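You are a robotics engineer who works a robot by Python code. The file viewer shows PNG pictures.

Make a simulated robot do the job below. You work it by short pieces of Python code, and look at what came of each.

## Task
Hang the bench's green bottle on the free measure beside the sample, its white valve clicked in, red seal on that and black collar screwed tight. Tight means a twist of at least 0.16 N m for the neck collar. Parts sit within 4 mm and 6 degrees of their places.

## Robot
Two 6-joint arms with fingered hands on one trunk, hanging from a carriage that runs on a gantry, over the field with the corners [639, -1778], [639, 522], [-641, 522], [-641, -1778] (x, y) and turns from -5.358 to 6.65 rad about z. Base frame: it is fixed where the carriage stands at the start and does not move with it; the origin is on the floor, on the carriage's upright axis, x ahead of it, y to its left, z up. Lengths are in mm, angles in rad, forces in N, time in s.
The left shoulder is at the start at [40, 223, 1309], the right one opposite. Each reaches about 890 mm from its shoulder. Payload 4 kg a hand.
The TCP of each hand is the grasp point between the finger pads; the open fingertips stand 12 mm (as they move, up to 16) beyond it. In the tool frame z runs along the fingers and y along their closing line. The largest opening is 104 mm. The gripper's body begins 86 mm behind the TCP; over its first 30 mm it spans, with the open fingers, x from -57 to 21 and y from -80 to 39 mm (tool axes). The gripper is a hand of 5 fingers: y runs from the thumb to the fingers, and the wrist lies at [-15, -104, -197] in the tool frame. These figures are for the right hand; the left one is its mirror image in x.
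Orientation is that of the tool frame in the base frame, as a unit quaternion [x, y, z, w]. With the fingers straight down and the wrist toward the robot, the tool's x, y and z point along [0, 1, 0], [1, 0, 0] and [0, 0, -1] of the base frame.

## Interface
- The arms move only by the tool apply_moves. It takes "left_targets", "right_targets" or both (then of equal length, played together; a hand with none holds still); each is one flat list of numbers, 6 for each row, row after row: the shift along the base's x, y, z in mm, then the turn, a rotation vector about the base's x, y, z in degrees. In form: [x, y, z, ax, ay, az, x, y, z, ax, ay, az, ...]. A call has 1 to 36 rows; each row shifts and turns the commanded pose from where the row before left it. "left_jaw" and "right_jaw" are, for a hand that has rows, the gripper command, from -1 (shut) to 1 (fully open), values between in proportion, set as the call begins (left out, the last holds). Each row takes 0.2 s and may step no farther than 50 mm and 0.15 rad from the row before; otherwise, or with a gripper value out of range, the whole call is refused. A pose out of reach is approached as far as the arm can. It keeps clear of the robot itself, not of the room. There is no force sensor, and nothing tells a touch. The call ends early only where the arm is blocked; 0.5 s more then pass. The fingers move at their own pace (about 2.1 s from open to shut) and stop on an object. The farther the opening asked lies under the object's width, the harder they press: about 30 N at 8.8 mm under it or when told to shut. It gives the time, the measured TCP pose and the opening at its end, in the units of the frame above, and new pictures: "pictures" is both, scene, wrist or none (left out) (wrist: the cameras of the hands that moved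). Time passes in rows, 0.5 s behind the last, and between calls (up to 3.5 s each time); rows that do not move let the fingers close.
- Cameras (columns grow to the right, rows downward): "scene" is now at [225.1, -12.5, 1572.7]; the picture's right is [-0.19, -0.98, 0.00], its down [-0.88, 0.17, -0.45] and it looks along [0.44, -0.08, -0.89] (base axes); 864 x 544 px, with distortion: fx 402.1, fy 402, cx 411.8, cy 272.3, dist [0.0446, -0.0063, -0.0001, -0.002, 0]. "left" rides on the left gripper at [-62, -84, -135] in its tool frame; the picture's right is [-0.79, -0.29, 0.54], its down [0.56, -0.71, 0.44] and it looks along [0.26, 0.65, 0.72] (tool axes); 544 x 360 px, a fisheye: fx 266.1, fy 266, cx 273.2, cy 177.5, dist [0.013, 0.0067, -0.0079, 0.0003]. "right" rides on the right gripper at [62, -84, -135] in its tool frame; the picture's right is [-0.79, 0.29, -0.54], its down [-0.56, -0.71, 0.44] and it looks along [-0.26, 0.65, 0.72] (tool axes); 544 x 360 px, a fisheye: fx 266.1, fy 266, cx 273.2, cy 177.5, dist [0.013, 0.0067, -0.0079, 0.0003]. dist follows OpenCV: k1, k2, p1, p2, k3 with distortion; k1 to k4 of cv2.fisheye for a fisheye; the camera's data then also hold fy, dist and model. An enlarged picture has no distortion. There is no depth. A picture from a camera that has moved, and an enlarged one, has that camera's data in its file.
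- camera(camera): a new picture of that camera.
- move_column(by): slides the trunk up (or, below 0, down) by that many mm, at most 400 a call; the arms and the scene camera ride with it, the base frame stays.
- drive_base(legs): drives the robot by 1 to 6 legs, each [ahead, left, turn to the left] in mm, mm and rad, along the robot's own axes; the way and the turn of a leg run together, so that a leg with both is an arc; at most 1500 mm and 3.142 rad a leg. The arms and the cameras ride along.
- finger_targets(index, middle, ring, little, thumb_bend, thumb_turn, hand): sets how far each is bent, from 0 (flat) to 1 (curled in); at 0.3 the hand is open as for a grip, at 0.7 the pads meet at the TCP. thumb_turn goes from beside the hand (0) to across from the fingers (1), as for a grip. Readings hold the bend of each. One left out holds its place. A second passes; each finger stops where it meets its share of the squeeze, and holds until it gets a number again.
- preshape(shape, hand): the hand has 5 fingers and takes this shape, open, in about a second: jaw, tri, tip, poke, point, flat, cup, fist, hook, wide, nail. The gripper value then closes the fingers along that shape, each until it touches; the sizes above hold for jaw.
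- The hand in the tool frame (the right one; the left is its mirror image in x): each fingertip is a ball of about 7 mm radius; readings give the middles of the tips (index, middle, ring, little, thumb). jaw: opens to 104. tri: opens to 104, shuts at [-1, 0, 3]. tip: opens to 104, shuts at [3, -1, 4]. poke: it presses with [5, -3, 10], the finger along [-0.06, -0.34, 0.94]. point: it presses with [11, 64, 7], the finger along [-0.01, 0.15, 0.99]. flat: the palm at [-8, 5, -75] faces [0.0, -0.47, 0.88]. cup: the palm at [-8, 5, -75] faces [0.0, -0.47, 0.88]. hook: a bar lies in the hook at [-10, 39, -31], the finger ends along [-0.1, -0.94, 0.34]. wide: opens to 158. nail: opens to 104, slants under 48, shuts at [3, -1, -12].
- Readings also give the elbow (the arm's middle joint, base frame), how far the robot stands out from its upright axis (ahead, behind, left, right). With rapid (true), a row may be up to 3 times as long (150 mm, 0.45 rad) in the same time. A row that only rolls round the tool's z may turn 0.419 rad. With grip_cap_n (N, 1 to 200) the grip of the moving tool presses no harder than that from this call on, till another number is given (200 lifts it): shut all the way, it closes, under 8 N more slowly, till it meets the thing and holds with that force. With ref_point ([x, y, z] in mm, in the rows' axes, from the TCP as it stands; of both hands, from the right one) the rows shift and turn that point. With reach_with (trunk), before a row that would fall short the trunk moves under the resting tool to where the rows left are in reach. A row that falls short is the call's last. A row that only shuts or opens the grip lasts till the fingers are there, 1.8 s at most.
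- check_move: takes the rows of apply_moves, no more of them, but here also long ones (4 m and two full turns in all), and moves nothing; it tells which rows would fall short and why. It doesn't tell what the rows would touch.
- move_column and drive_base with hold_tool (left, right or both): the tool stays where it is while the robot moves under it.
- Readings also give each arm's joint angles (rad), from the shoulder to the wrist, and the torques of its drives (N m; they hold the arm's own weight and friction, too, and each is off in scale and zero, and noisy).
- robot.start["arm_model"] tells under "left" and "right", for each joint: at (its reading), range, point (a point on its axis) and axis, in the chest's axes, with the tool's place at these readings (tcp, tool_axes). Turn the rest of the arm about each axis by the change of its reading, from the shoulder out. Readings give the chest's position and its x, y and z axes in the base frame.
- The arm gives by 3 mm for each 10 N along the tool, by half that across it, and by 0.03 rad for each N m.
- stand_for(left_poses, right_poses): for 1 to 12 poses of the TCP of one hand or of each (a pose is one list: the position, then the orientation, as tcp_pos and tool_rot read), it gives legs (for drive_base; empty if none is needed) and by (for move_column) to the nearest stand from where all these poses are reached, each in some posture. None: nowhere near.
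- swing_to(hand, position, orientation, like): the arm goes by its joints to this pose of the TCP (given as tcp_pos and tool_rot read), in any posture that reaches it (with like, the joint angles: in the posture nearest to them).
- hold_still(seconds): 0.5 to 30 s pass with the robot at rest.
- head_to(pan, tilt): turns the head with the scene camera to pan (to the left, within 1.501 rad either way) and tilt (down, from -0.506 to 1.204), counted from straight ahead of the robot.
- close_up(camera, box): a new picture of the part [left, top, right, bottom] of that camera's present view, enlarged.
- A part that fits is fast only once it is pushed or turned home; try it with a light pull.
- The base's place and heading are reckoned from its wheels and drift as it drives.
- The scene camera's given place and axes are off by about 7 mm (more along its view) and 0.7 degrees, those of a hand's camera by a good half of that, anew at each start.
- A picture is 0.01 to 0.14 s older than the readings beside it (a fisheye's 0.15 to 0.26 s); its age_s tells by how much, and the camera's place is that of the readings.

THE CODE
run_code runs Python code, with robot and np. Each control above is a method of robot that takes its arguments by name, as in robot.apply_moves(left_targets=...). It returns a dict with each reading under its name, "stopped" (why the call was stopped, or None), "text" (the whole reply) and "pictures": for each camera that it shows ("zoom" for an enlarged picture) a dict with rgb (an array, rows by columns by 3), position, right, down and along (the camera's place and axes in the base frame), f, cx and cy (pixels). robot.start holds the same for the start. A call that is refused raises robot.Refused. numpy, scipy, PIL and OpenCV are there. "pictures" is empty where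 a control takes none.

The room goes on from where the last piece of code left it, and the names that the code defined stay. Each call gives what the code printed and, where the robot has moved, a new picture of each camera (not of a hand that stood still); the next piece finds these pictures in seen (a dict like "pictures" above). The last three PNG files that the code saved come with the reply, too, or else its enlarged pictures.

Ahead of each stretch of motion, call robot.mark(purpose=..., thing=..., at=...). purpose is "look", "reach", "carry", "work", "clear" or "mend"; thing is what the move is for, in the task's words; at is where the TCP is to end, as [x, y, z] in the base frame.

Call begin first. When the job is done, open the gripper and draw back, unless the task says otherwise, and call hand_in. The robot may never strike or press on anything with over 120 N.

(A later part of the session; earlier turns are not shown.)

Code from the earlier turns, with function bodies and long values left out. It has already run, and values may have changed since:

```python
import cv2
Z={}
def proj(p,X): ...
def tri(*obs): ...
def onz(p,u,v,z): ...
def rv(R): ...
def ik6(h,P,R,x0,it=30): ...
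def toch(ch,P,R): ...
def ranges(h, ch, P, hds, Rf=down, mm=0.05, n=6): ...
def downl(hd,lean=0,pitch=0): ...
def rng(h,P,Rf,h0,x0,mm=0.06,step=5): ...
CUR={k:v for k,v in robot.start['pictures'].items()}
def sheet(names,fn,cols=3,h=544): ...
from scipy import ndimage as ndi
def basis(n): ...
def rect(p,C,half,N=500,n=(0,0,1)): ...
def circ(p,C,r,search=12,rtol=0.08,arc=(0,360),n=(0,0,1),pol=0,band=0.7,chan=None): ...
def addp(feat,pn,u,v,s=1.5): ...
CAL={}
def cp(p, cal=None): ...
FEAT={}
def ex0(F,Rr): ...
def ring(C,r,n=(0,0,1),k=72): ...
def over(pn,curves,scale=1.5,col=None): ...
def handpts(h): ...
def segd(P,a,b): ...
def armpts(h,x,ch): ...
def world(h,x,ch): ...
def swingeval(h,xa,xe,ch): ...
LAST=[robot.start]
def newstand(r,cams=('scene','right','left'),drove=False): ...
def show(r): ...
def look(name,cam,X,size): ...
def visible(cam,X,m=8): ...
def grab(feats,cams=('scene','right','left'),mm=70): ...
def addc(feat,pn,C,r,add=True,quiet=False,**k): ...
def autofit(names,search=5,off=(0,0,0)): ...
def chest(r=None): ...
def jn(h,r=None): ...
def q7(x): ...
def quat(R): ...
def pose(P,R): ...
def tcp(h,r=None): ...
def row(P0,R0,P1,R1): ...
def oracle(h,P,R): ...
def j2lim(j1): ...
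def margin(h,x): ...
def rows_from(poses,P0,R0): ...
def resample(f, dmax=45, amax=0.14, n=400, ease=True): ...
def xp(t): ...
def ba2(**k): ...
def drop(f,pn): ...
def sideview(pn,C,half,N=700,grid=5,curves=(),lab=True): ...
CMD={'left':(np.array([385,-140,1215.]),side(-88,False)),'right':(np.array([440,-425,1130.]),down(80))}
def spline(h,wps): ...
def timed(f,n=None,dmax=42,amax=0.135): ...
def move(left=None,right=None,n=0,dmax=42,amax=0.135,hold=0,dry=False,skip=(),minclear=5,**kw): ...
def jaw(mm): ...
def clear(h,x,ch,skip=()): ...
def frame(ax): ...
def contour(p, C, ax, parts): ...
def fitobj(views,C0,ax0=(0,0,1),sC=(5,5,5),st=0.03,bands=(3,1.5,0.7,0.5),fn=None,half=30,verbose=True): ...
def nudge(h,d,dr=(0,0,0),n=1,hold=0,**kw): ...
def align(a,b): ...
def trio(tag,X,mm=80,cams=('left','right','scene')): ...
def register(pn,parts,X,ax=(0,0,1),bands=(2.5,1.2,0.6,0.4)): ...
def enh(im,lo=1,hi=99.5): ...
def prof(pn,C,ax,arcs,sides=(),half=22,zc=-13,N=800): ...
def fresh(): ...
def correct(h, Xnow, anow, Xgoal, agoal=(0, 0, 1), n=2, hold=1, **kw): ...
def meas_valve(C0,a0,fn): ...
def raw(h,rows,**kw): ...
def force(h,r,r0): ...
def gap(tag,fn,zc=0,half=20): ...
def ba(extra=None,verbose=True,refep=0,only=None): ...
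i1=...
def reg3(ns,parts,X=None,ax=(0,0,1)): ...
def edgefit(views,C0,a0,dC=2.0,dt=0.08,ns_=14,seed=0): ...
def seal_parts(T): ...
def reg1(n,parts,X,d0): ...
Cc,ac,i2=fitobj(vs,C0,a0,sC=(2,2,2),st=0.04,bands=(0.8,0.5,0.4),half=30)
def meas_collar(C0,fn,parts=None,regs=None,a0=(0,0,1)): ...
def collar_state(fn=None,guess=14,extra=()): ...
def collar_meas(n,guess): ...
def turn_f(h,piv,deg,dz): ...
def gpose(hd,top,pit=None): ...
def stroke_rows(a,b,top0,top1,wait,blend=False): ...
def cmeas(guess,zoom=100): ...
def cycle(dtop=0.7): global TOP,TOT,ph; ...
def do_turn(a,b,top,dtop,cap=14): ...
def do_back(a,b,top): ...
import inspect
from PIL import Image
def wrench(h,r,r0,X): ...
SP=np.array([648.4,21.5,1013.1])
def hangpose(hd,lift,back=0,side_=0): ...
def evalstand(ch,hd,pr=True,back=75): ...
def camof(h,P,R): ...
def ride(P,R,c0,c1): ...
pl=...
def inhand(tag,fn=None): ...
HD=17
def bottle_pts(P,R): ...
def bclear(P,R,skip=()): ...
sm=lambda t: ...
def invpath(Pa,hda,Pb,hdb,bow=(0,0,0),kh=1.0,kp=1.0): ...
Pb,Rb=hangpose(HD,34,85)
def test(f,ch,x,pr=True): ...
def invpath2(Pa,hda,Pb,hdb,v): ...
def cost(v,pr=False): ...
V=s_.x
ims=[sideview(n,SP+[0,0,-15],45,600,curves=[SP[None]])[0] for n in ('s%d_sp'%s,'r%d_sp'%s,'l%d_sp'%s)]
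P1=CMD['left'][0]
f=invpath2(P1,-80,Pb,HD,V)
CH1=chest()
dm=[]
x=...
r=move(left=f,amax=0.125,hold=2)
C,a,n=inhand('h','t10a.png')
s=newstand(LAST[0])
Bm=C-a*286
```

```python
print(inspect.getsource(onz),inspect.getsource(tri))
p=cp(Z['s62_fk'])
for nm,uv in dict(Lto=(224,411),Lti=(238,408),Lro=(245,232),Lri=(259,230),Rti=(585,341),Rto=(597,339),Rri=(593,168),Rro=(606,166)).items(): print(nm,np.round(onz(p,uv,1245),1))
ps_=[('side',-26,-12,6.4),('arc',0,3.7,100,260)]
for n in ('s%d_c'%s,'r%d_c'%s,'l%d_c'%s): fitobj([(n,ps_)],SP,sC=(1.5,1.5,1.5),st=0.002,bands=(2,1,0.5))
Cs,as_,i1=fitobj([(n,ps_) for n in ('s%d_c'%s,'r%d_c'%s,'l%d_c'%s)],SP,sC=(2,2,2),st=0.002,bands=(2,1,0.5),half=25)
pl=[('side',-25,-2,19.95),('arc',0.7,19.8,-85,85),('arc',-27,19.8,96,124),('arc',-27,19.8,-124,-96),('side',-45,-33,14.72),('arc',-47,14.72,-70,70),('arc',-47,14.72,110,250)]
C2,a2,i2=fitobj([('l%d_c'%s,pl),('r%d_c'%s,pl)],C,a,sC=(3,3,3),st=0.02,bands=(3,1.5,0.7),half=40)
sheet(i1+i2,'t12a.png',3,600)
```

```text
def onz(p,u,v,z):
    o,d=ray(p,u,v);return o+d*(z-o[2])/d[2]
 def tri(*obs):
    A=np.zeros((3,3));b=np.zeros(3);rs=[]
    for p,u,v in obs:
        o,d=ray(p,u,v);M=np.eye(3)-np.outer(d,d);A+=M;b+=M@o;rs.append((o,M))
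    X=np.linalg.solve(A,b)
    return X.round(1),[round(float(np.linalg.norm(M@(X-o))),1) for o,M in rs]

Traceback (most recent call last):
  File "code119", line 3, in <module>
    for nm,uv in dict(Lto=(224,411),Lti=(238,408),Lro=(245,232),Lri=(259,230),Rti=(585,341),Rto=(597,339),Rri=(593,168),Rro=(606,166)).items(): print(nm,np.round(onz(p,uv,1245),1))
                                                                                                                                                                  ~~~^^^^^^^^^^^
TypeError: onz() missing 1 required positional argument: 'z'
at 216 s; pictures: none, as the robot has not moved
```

```python
for nm,uv in dict(Lto=(224,411),Lti=(238,408),Lro=(245,232),Lri=(259,230),Rti=(585,341),Rto=(597,339),Rri=(593,168),Rro=(606,166)).items(): print(nm,np.round(onz(p,*uv,1245),1))
ps_=[('side',-26,-12,6.4),('arc',0,3.7,100,260)]
for n in ('s%d_c'%s,'r%d_c'%s,'l%d_c'%s): fitobj([(n,ps_)],SP,sC=(1.5,1.5,1.5),st=0.002,bands=(2,1,0.5))
Cs,as_,i1=fitobj([(n,ps_) for n in ('s%d_c'%s,'r%d_c'%s,'l%d_c'%s)],SP,sC=(2,2,2),st=0.002,bands=(2,1,0.5),half=25)
pl=[('side',-25,-2,19.95),('arc',0.7,19.8,-85,85),('arc',-27,19.8,96,124),('arc',-27,19.8,-124,-96),('side',-45,-33,14.72),('arc',-47,14.72,-70,70),('arc',-47,14.72,110,250)]
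C2,a2,i2=fitobj([('l%d_c'%s,pl),('r%d_c'%s,pl)],C,a,sC=(3,3,3),st=0.02,bands=(3,1.5,0.7),half=40)
sheet(i1+i2,'t12a.png',3,600)
```

```text
Lto [ 637.5   67.7 1245. ]
Lti [ 637.6   64.3 1245. ]
Lro [ 691.4   67.8 1245. ]
Lri [ 691.2   64.2 1245. ]
Rti [ 637.4  -21.4 1245. ]
Rto [ 637.3  -24.4 1245. ]
Rri [ 691.   -21.2 1245. ]
Rro [ 690.8  -24.6 1245. ]
C [657.87  30.1  995.9 ] axis [-0.001  0.005  1.   ] tilt 0.27 med res 0.04 n 81
C [ 648.64   21.81 1012.42] axis [ 0.001 -0.001  1.   ] tilt 0.04 med res 0.07 n 81
C [ 592.54   33.14 1033.14] axis [0.    0.032 1.   ] tilt 1.82 med res 0.08 n 71
C [ 650.23   23.13 1011.92] axis [0.113 0.116 0.987] tilt 9.30 med res 0.13 n 218
C [ 559.44   14.85 1016.91] axis [ 0.008 -0.041 -0.999] tilt 0.42 med res 0.19 n 378
at 216 s; pictures: t12a.png
```

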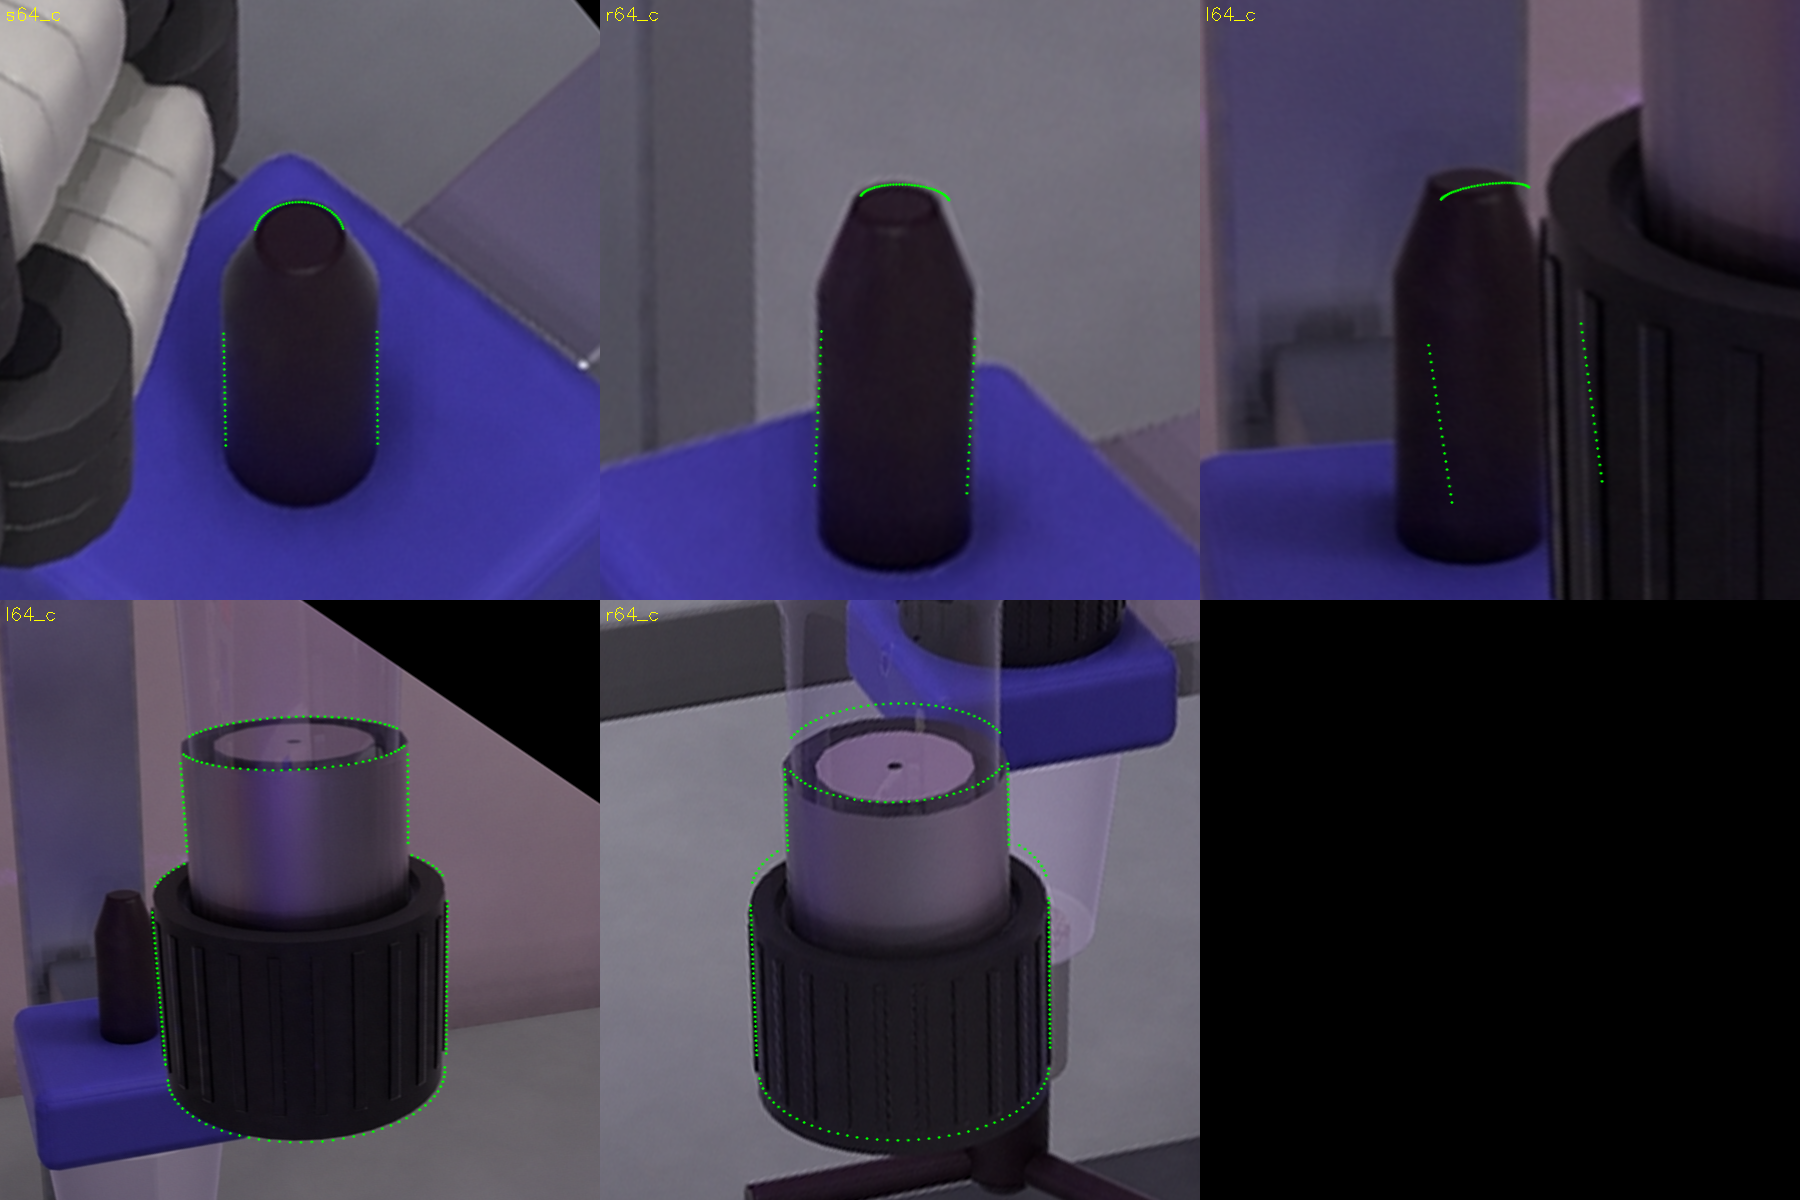

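```python
def shift2(n,parts,X,ax,rad=4,extra=None):
    p=cp(Z[n]);f=np.sqrt(p['rgb'].astype(np.float32)+4)
    G=[(ndi.gaussian_filter(f[...,i],1.0,order=(0,1)),ndi.gaussian_filter(f[...,i],1.0,order=(1,0))) for i in range(3)]
    d=frame(X-p['position']);e1=frame(np.cross(d,[0,0,1.]));e2=np.cross(d,e1);Xc,T=contour(p,X,np.array(ax,float),parts)
    a=proj(p,Xc);t=proj(p,Xc+0.05*T)-a;t/=np.linalg.norm(t,axis=1)[:,None];nn=np.c_[-t[:,1],t[:,0]]
    j1=proj(p,Xc+e1)-a;j2=proj(p,Xc+e2)-a;c=np.zeros(2)
    for R_,st in ((rad,0.2),(0.3,0.04)):
        g=np.arange(-R_,R_+1e-6,st);U,Vv=np.meshgrid(g+c[0],g+c[1]);S=a+U[...,None,None]*j1+Vv[...,None,None]*j2
        m=np.sqrt(sum((ndi.map_coordinates(gx,[S[...,1],S[...,0]],order=1)*nn[:,0]+ndi.map_coordinates(gy,[S[...,1],S[...,0]],order=1)*nn[:,1])**2 for gx,gy in G))
        sc=np.sqrt(m).mean(-1);i=np.unravel_index(sc.argmax(),sc.shape);c=np.array([U[i],Vv[i]])
    return c[0]*e1+c[1]*e2,c
def regon(n,parts,X,ax=(0,0,1),rad=4,half=25):
    k=(Z[n]['cam'],Z[n]['stand']);CAL[k]=np.zeros(6);d,c=shift2(n,parts,X,ax,rad);q=cp(Z[n]);CAL[k]=np.r_[np.stack([q['right'],q['down'],q['along']])@(-d),0,0,0]
    print('reg',n,c.round(2));Xc,_=contour(cp(Z[n]),X,np.array(ax,float),parts);return sideview(n,Xc.mean(0),half,600,curves=[Xc])[0]
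def rays(views,X,ax,rad=4,half=40):
    A=np.zeros((3,3));b=np.zeros(3);rs=[]
    for n,parts in views:
        d,c=shift2(n,parts,X,ax,rad);o=cp(Z[n])['position'];u=frame(X+d-o);Mx=np.eye(3)-np.outer(u,u);A+=Mx;b+=Mx@o;rs.append((o,Mx))
    Y=np.linalg.solve(A+1e-3*np.eye(3),b+1e-3*X);print('at',Y.round(2),'miss',[round(float(np.linalg.norm(Mx@(Y-o))),2) for o,Mx in rs])
    ims=[]
    for n,parts in views:
        Xc,_=contour(cp(Z[n]),Y,np.array(ax,float),parts);ims.append(sideview(n,Xc.mean(0),half,600,curves=[Xc])[0])
    return Y,ims
PS=[('side',-28,-10,6.5),('arc',0,3.7,100,260),('arc',-30,6.5,-80,80)]
i1=[regon(n,PS,SP) for n in ('s%d_c'%s,'r%d_c'%s,'l%d_c'%s)]
PL=[('side',-25,-2,19.95),('arc',0.5,19.8,-85,85),('arc',-27,19.8,96,124),('arc',-27,19.8,-124,-96),('side',-45,-33,14.72),('arc',-47,14.72,-70,70),('arc',-47,14.72,110,250)]
C2,i2=rays([('l%d_c'%s,PL),('r%d_c'%s,PL)],C2,a2,rad=6)
C2,i2=rays([('l%d_c'%s,PL),('r%d_c'%s,PL),('s%d_c'%s,[('arc',0.5,19.8,-60,60)])],C2,a2,rad=2)
sheet(i1+i2,'t13a.png',3,600)
```

```text
reg s64_c [ 0.14 -0.78]
reg r64_c [0.06 0.5 ]
reg l64_c [-2.66  0.94]
at [ 558.57   12.21 1017.54] miss [0.61, 0.62]
at [ 558.39   12.29 1017.51] miss [0.66, 0.64, 0.27]
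at 216 s; pictures: t13a.png
```

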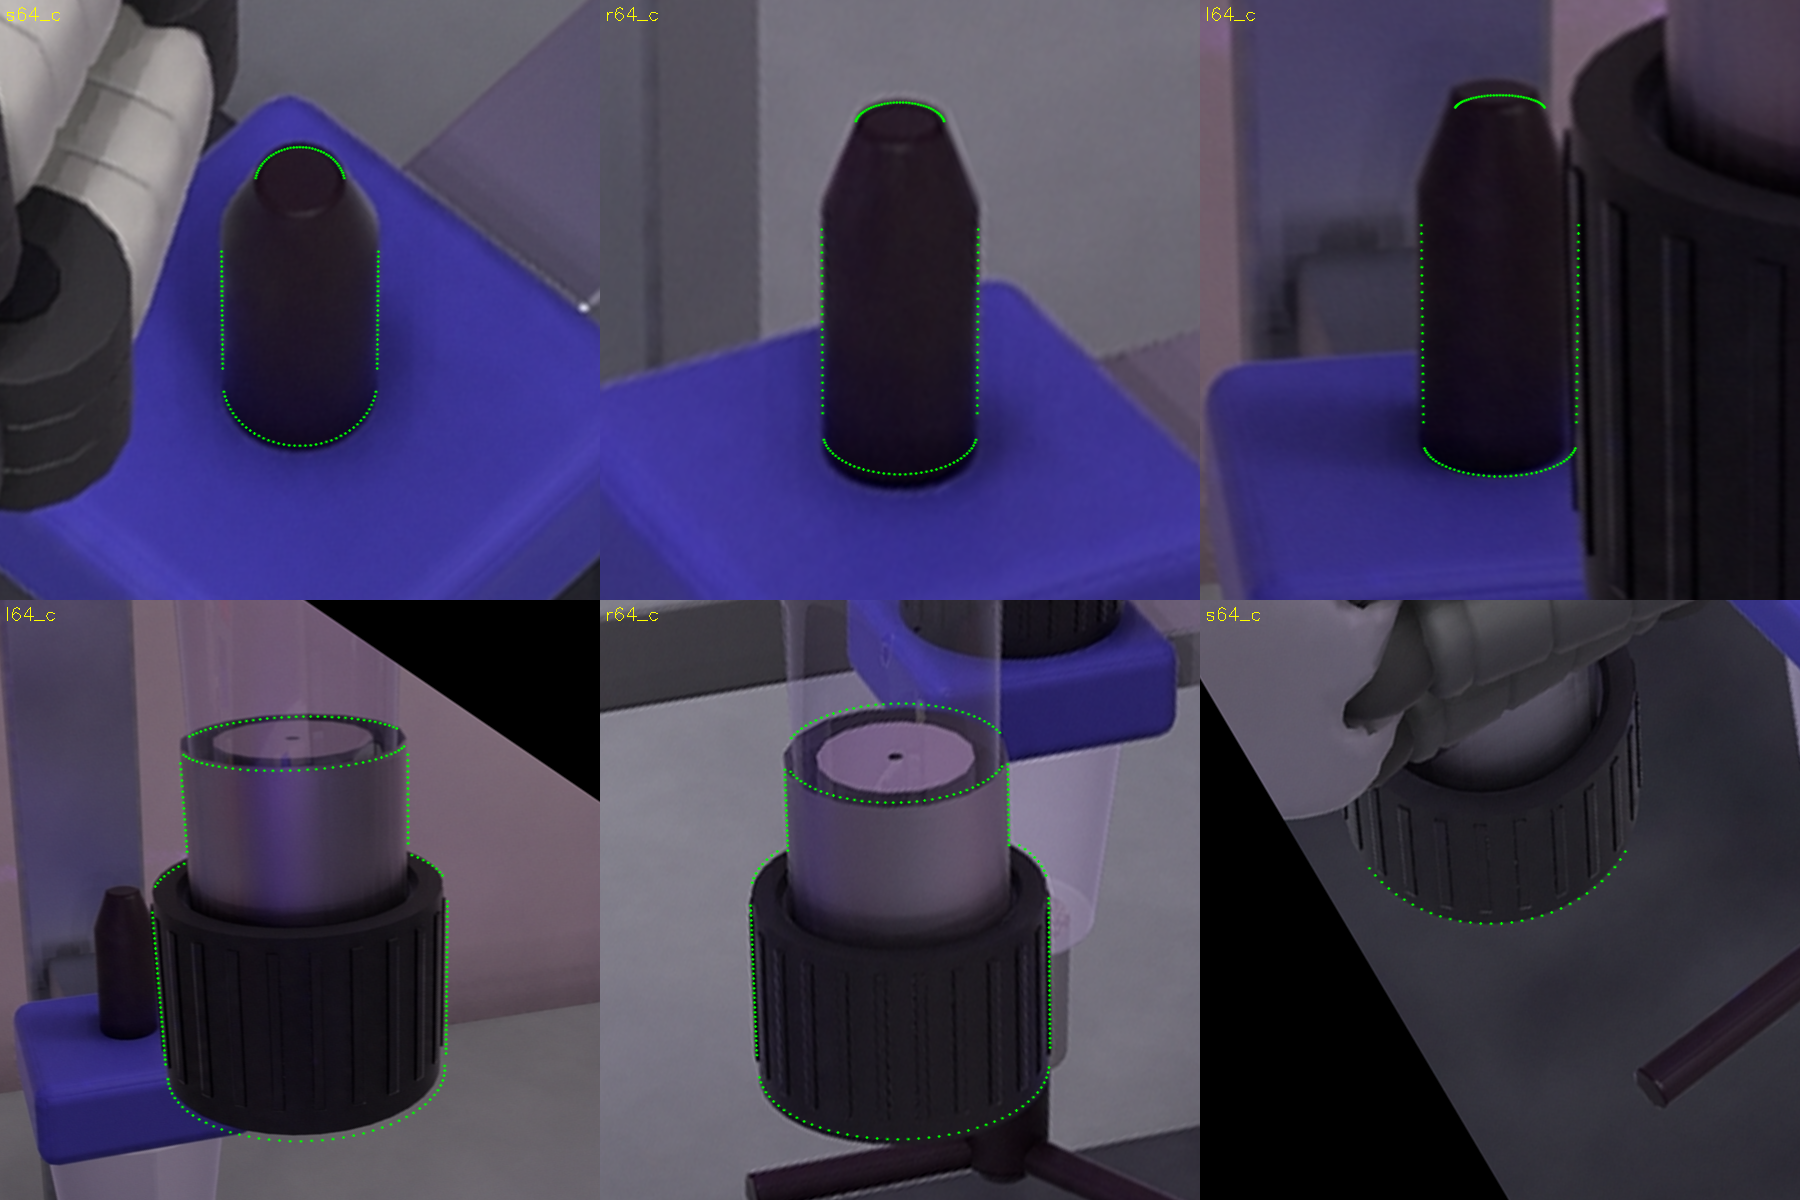

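```python
n='s%d_b'%s;p=cp(Z[n])
for z in (1303,1300,1297,1294): print(z,onz(p,331,385,z).round(1))
F0=C2-a2*286;print(F0)
cs=[contour(p,F0,-a2,[('side',-120,-5,40),('arc',-3,40,90,270)])[0],contour(p,F0,-a2,[('arc',0,37,-180,180)])[0],F0[None]]
im=sideview(n,F0+[0,0,-20],70,1000,curves=cs)[0]
Image.fromarray(im).save('t14a.png');Image.fromarray(enh(sideview(n,F0+[0,0,-20],70,1000)[0])).save('t14b.png')
print(CAL[('scene',s)])
for nm,uv in dict(Lti=(338,249),Rti=(598,197)).items(): print(nm,np.round(onz(p,*uv,1245),1))
```

```text
1303 [ 552.4   21.4 1303. ]
1300 [ 554.1   23.4 1300. ]
1297 [ 555.8   25.5 1297. ]
1294 [ 557.5   27.5 1294. ]
[ 555.987   24.009 1303.265]
[0.461 0.624 0.162 0.    0.    0.   ]
Lti [ 637.    63.4 1245. ]
Rti [ 637.6  -22.7 1245. ]
at 216 s; pictures: t14a.png, t14b.png
```

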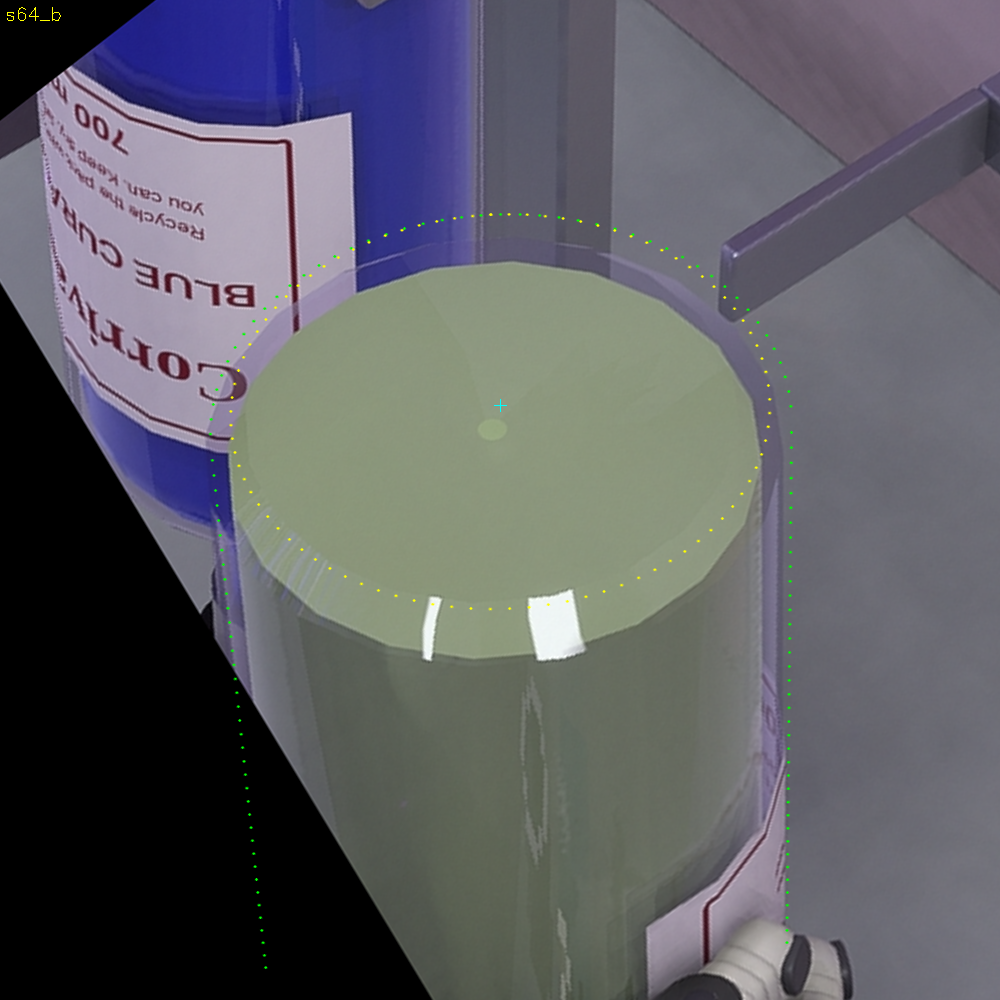

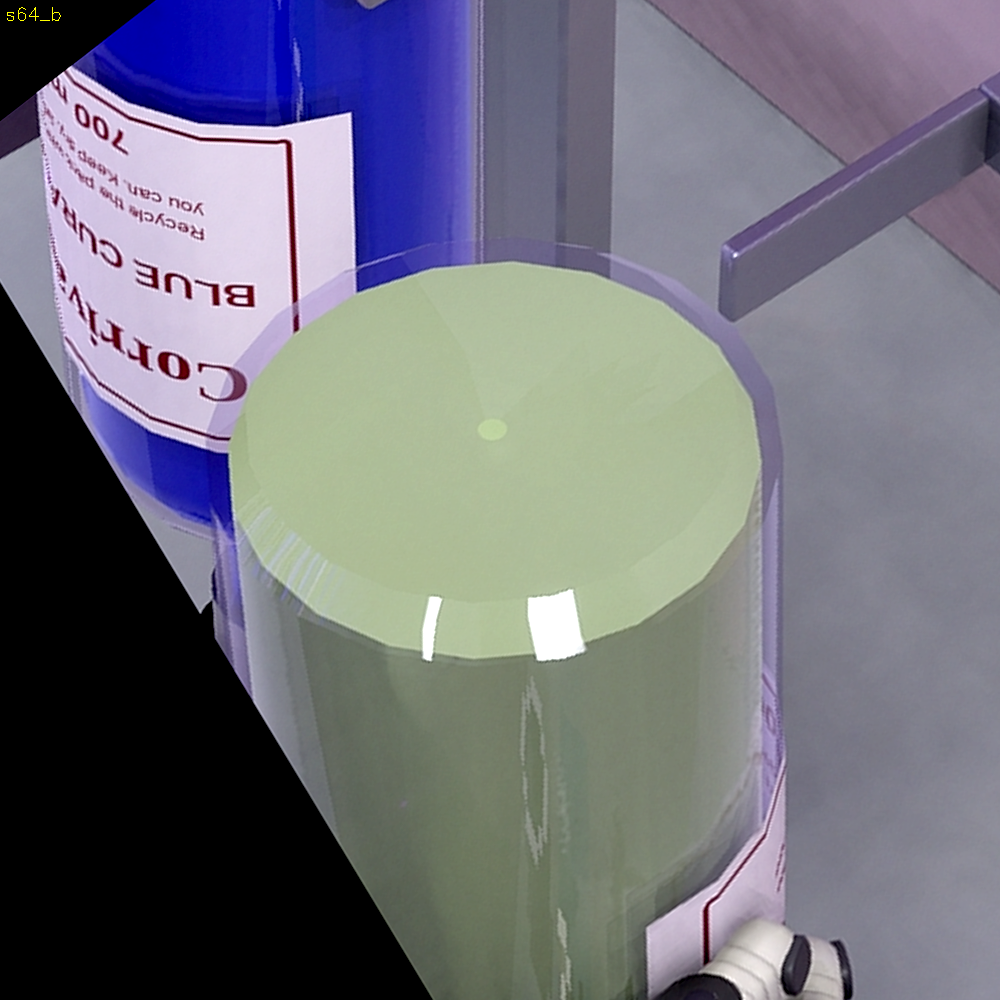

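```python
Cn=np.array([558.4,12.3,1017.2]);Fn=np.array([554,23.3,1303.]);an=frame(Fn-Cn)
def goal(Cn,an,Cg):
    P0,R0=CMD['left'];Q=align(an,np.array([0,0,1.]));return np.array(Cg)+Q@(P0-Cn),Q@R0
Pg,Rg2=goal(Cn,an,[612,21.5,1017.0]);print(Pg,np.degrees(rv(Rg2@CMD['left'][1].T)))
Pe,Re=goal(Cn,an,[648.4,21.5,1017.0]);move(left=[(Pg,Rg2),(Pe,Re),(Pe-[0,0,38],Re)],dry=True,dmax=10)
robot.mark(purpose="carry",thing="green bottle",at=Pg.tolist())
r=move(left=[(Pg,Rg2)],dmax=16,hold=2)
```

```text
[ 626.386   27.358 1160.927] [ 2.204  0.882 -0.   ]
left rows 15 margin 0.18 err 0.0 ('forkR', 8) end [ 0.32  0.43  0.85  2.41 -0.67  2.59]
NOT RUN
left rows 5 margin 0.20 err 0.0 ('forkR', 10) end [ 0.09  0.51  1.28  2.34 -0.47  2.8 ]
left at [ 625.    26.6 1161.5] off [-1.4 -0.8  0.6] [-0.2  -0.02  0.42] open 60.1 q [ 0.086  0.506  1.29   2.347 -0.463  2.806]
stopped None chest [6.2, -346.2, 1613.5] t 217.4
at 217 s; pictures: scene, left
```

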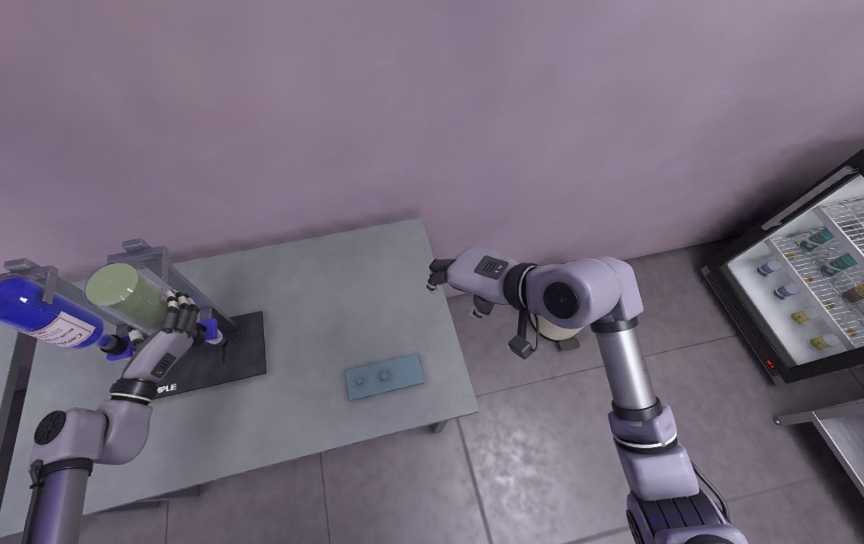

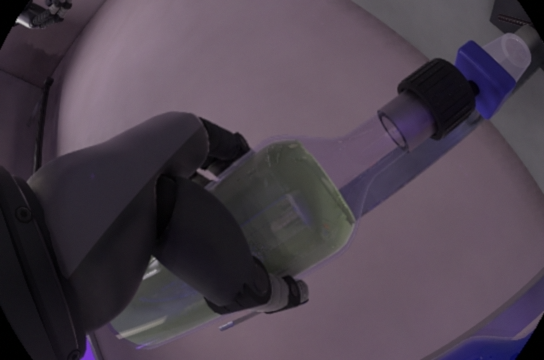

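```python
def dotfoot(n,F,zd):
    im,vp=sideview(n,F,8,200,lab=False);g=ndi.gaussian_filter(im.astype(float)[...,1],3)-ndi.gaussian_filter(im.astype(float)[...,1],30)
    g=ndi.gaussian_filter(g,10);v,u=np.unravel_index(g[30:170,30:170].argmax(),(140,140));u+=30;v+=30
    X=onz(vp,u,v,zd);cv2.drawMarker(im,(int(u),int(v)),(255,0,0),0,10,1);return X,im
def hmeas(Cg,tag,PSl=[('side',-30,-24,6.5),('arc',-31,6.5,-80,80)],PSr=[('side',-28,-12,6.5),('arc',-31,6.5,-80,80)]):
    s=newstand(LAST[0]);Cg=np.array(Cg,float);dn=np.array([0,0,-1.])
    look('s%d_b'%s,'scene',np.array([640,22,1265]),150);look('r%d_c'%s,'right',(Cg+SP)/2+[0,0,5],50);look('l%d_c'%s,'left',Cg+[5,0,3],150);look('r%d_b'%s,'right',np.array([650,0,1215]),60)
    CAL[('scene',s)]=CAL[('scene',64)].copy()
    i1=[regon('r%d_c'%s,PSr,SP,rad=2),regon('l%d_c'%s,PSl,SP,rad=5)]
    C,i2=rays([('l%d_c'%s,PL),('r%d_c'%s,PL)],Cg,dn,rad=6)
    F,i3=dotfoot('s%d_b'%s,Cg+[0,0,284],C[2]+284);F=F+[0.5,0.6,0];print('foot',F.round(1),'tilt',np.degrees(frame(F-C)[:2]).round(2))
    sheet(i1+[i3]+i2+[enh(Z['r%d_b'%s]['rgb'])],tag+'a.png',3,600);Image.fromarray(enh(Z['s%d_b'%s]['rgb'])).save(tag+'b.png');return C,F
Cn,Fn=hmeas([612,21.5,1017],'t15')
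```

```text
reg r65_c [0.26 1.06]
reg l65_c [-3.06  0.22]
at [ 611.88   21.77 1018.1 ] miss [0.01, 0.01]
foot [ 610.5   20.7 1302.1] tilt [-0.28 -0.22]
at 217 s; pictures: t15a.png, t15b.png
```

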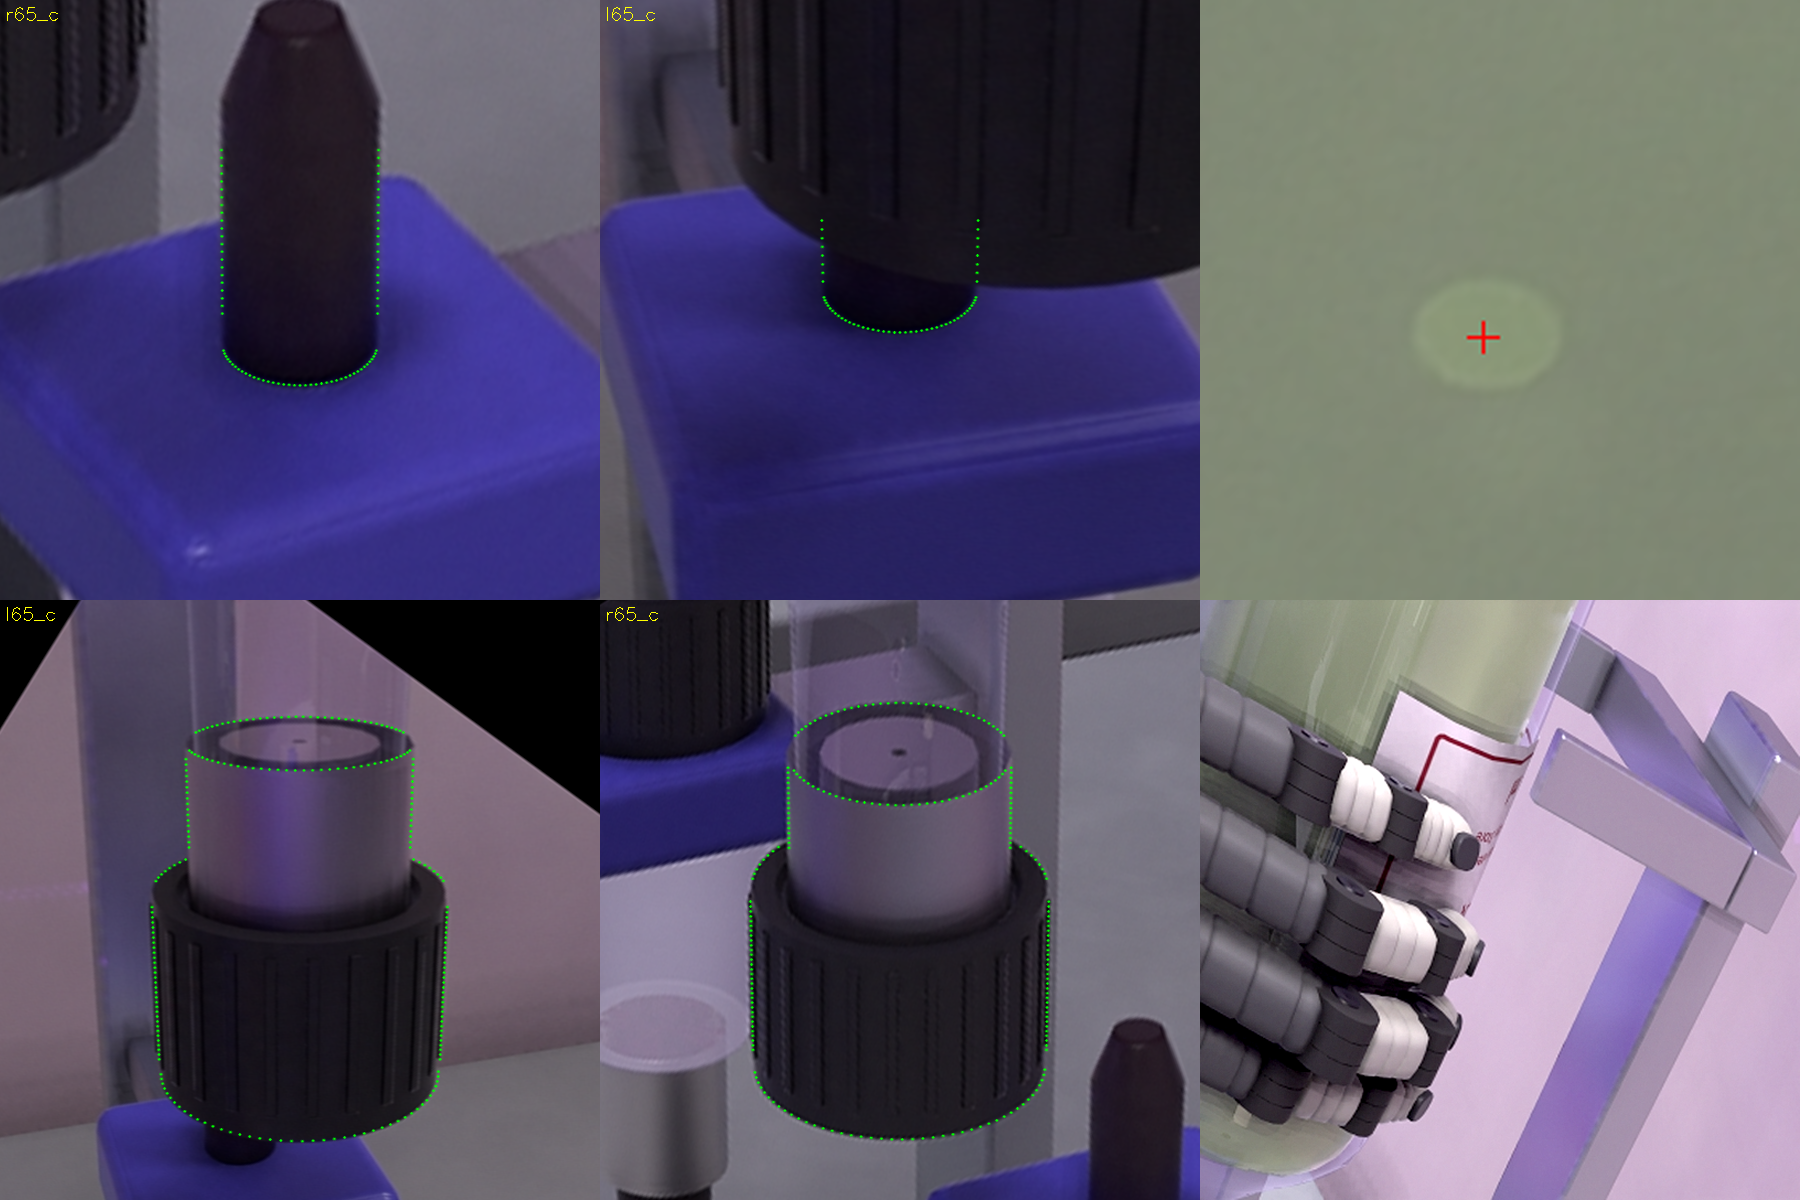

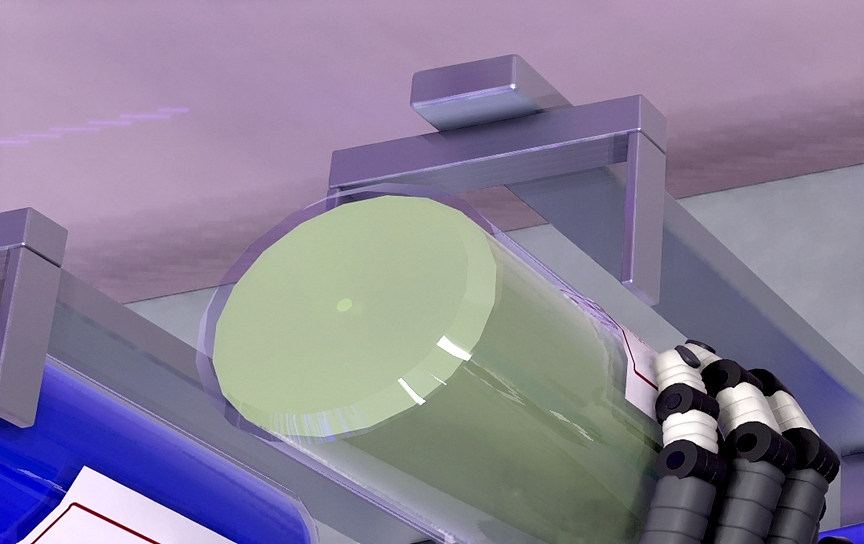

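```python
an=frame(Fn-Cn+[0.5,0.3,0]);Pg,Rg2=goal(Cn,an,[648.3,21.5,1017.2]);print(Pg-CMD['left'][0],np.degrees(rv(Rg2@CMD['left'][1].T)))
robot.mark(purpose="carry",thing="green bottle",at=Pg.tolist())
r=move(left=[(Pg,Rg2)],dmax=10,hold=2);print(r['left_joint torques'])
Cn,Fn=hmeas([648.3,21.5,1017.2],'t16',PSl=[('side',-30,-20,6.5),('arc',-31,6.5,-80,80)],PSr=[('side',-28,-14,6.5),('arc',-31,6.5,-80,80)])
```

```text
[36.863  0.121 -0.962] [-0.158  0.178 -0.   ]
left rows 5 margin 0.18 err 0.0 ('forkR', 8) end [ 0.23  0.46  1.13  2.27 -0.53  2.82]
left at [ 662.2   25.  1162. ] off [-1.  -2.5  2. ] [-0.04 -0.19  0.42] open 59.7 q [ 0.22   0.461  1.141  2.269 -0.513  2.822]
stopped None chest [6.1, -346.2, 1613.5] t 219.3
[18.44, 9.1, -0.94, 11.42, 1.82, -1.0, -0.07]
reg r66_c [0.22 1.06]
reg l66_c [-2.3  -0.26]
at [ 649.73   21.14 1018.07] miss [0.06, 0.06]
foot [ 647.6   19.7 1302.1] tilt [-0.43 -0.28]
at 219 s; pictures: scene, left, t16a.png, t16b.png
```

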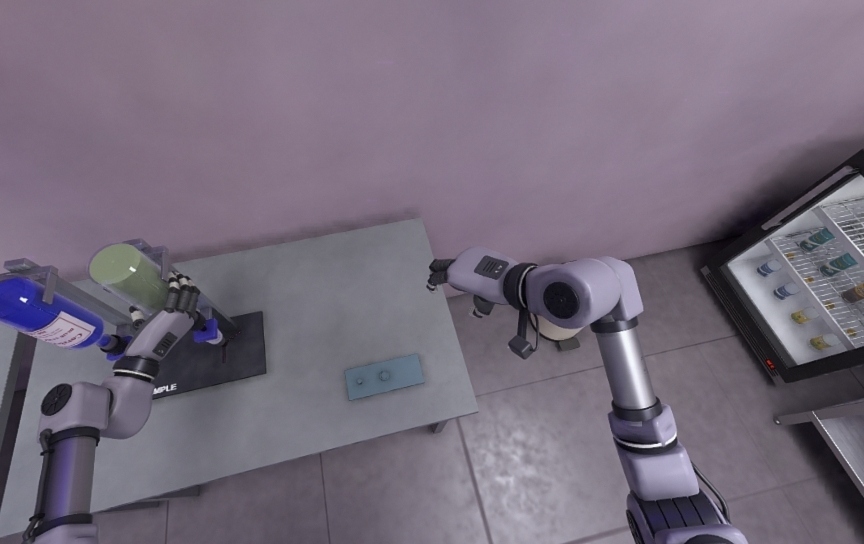

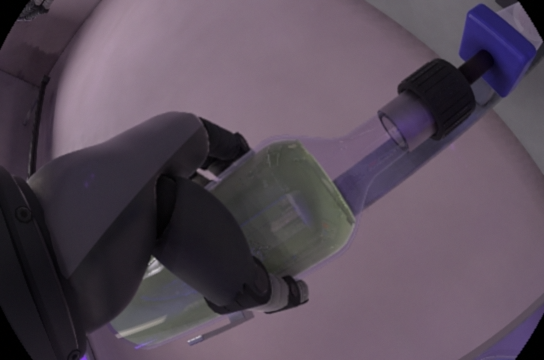

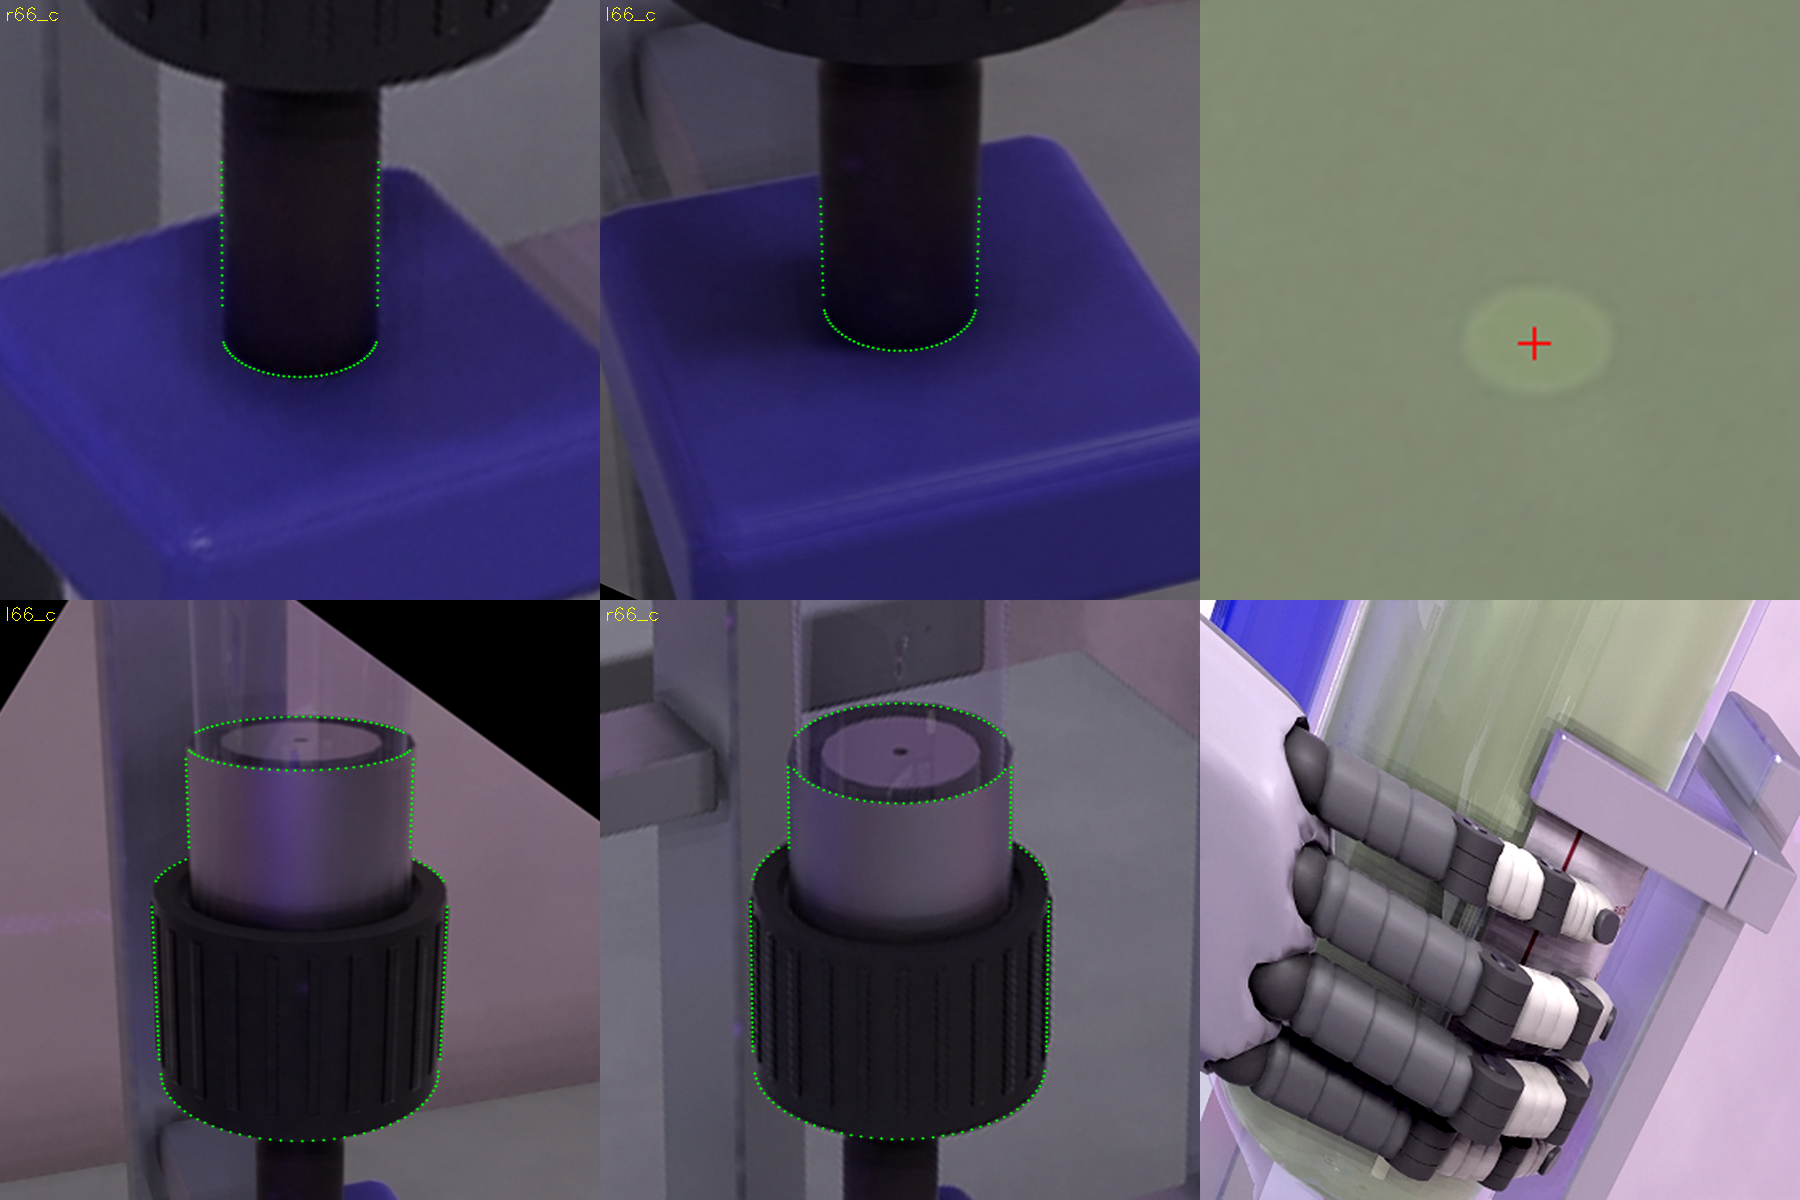

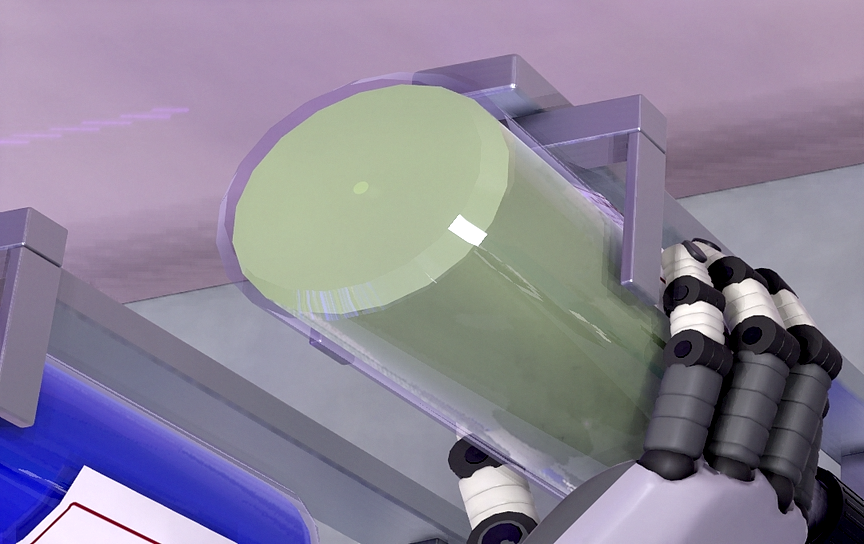

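```python
r_free=r
an=frame(Fn-Cn+[0.8,0.4,0]);Pg,Rg2=goal(Cn,an,[648.4,21.6,982.6]);print(Pg-CMD['left'][0],np.degrees(rv(Rg2@CMD['left'][1].T)))
P0,R0=CMD['left'];Pm=np.r_[Pg[:2],P0[2]-10]
robot.mark(purpose="carry",thing="green bottle",at=Pg.tolist())
r=move(left=[(Pm,Rg2),(Pg,Rg2)],dmax=6,hold=2);print(r['left_joint torques'],force('left',r,r_free),r['left_fingertips'])
def seat(tag,zg=983):
    s=newstand(LAST[0]);Cg=np.array([648.4,21.5,zg]);dn=np.array([0,0,-1.])
    look('r%d_c'%s,'right',Cg+[0,0,15],45);look('l%d_c'%s,'left',Cg+[0,0,15],150);look('s%d_b'%s,'scene',np.array([640,22,1255]),150)
    CAL[('scene',s)]=CAL[('scene',64)].copy();CAL[('right',s)]=CAL[('right',66)].copy()
    n='r%d_c'%s;d,c=shift2(n,PL,Cg,dn,10);p=cp(Z[n]);u=frame(Cg-p['position']);z=zg-c[1]/np.hypot(u[0],u[1]);print('right view: side %.2f face z %.2f'%(c[0],z))
    Y=Cg+d;ims=[sideview(n,Cg+[0,0,15],42,700,curves=[contour(p,Y,dn,PL)[0]])[0],sideview('l%d_c'%s,Cg+[0,0,15],42,700)[0]]
    F,i3=dotfoot('s%d_b'%s,Cg+[0,0,z-zg+284],z+284);F=F+[0.5,0.6,0];print('foot',F.round(1))
    sheet([enh(i) for i in ims],tag+'.png',2,700);return z,F
z,F=seat('t17')
```

```text
[ -0.668   0.965 -35.557] [-0.202  0.269 -0.   ]
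left rows 8 margin 0.19 err 0.0 ('forkR', 11) end [ 0.31  0.43  0.87  2.39 -0.66  2.62]
left at [ 661.7   27.  1125.3] off [-0.9 -1.4  0.9] [-0.14 -0.1   0.34] open 59.7 q [ 0.302  0.433  0.894  2.396 -0.644  2.625]
stopped None chest [6.3, -346.1, 1613.6] t 221.8
[16.9, 8.22, -0.62, 9.38, 1.68, -1.15, 0.03] [-0.7 -0.8 -2.6] [[-10.0, 41.7, 3.7], [9.5, 42.1, 4.1], [29.4, 41.8, -0.5], [52.3, 43.5, -15.0], [0.3, -39.8, 3.2]]
right view: side -0.62 face z 982.98
foot [ 648.    22.1 1267. ]
at 222 s; pictures: scene, left, t17.png
```

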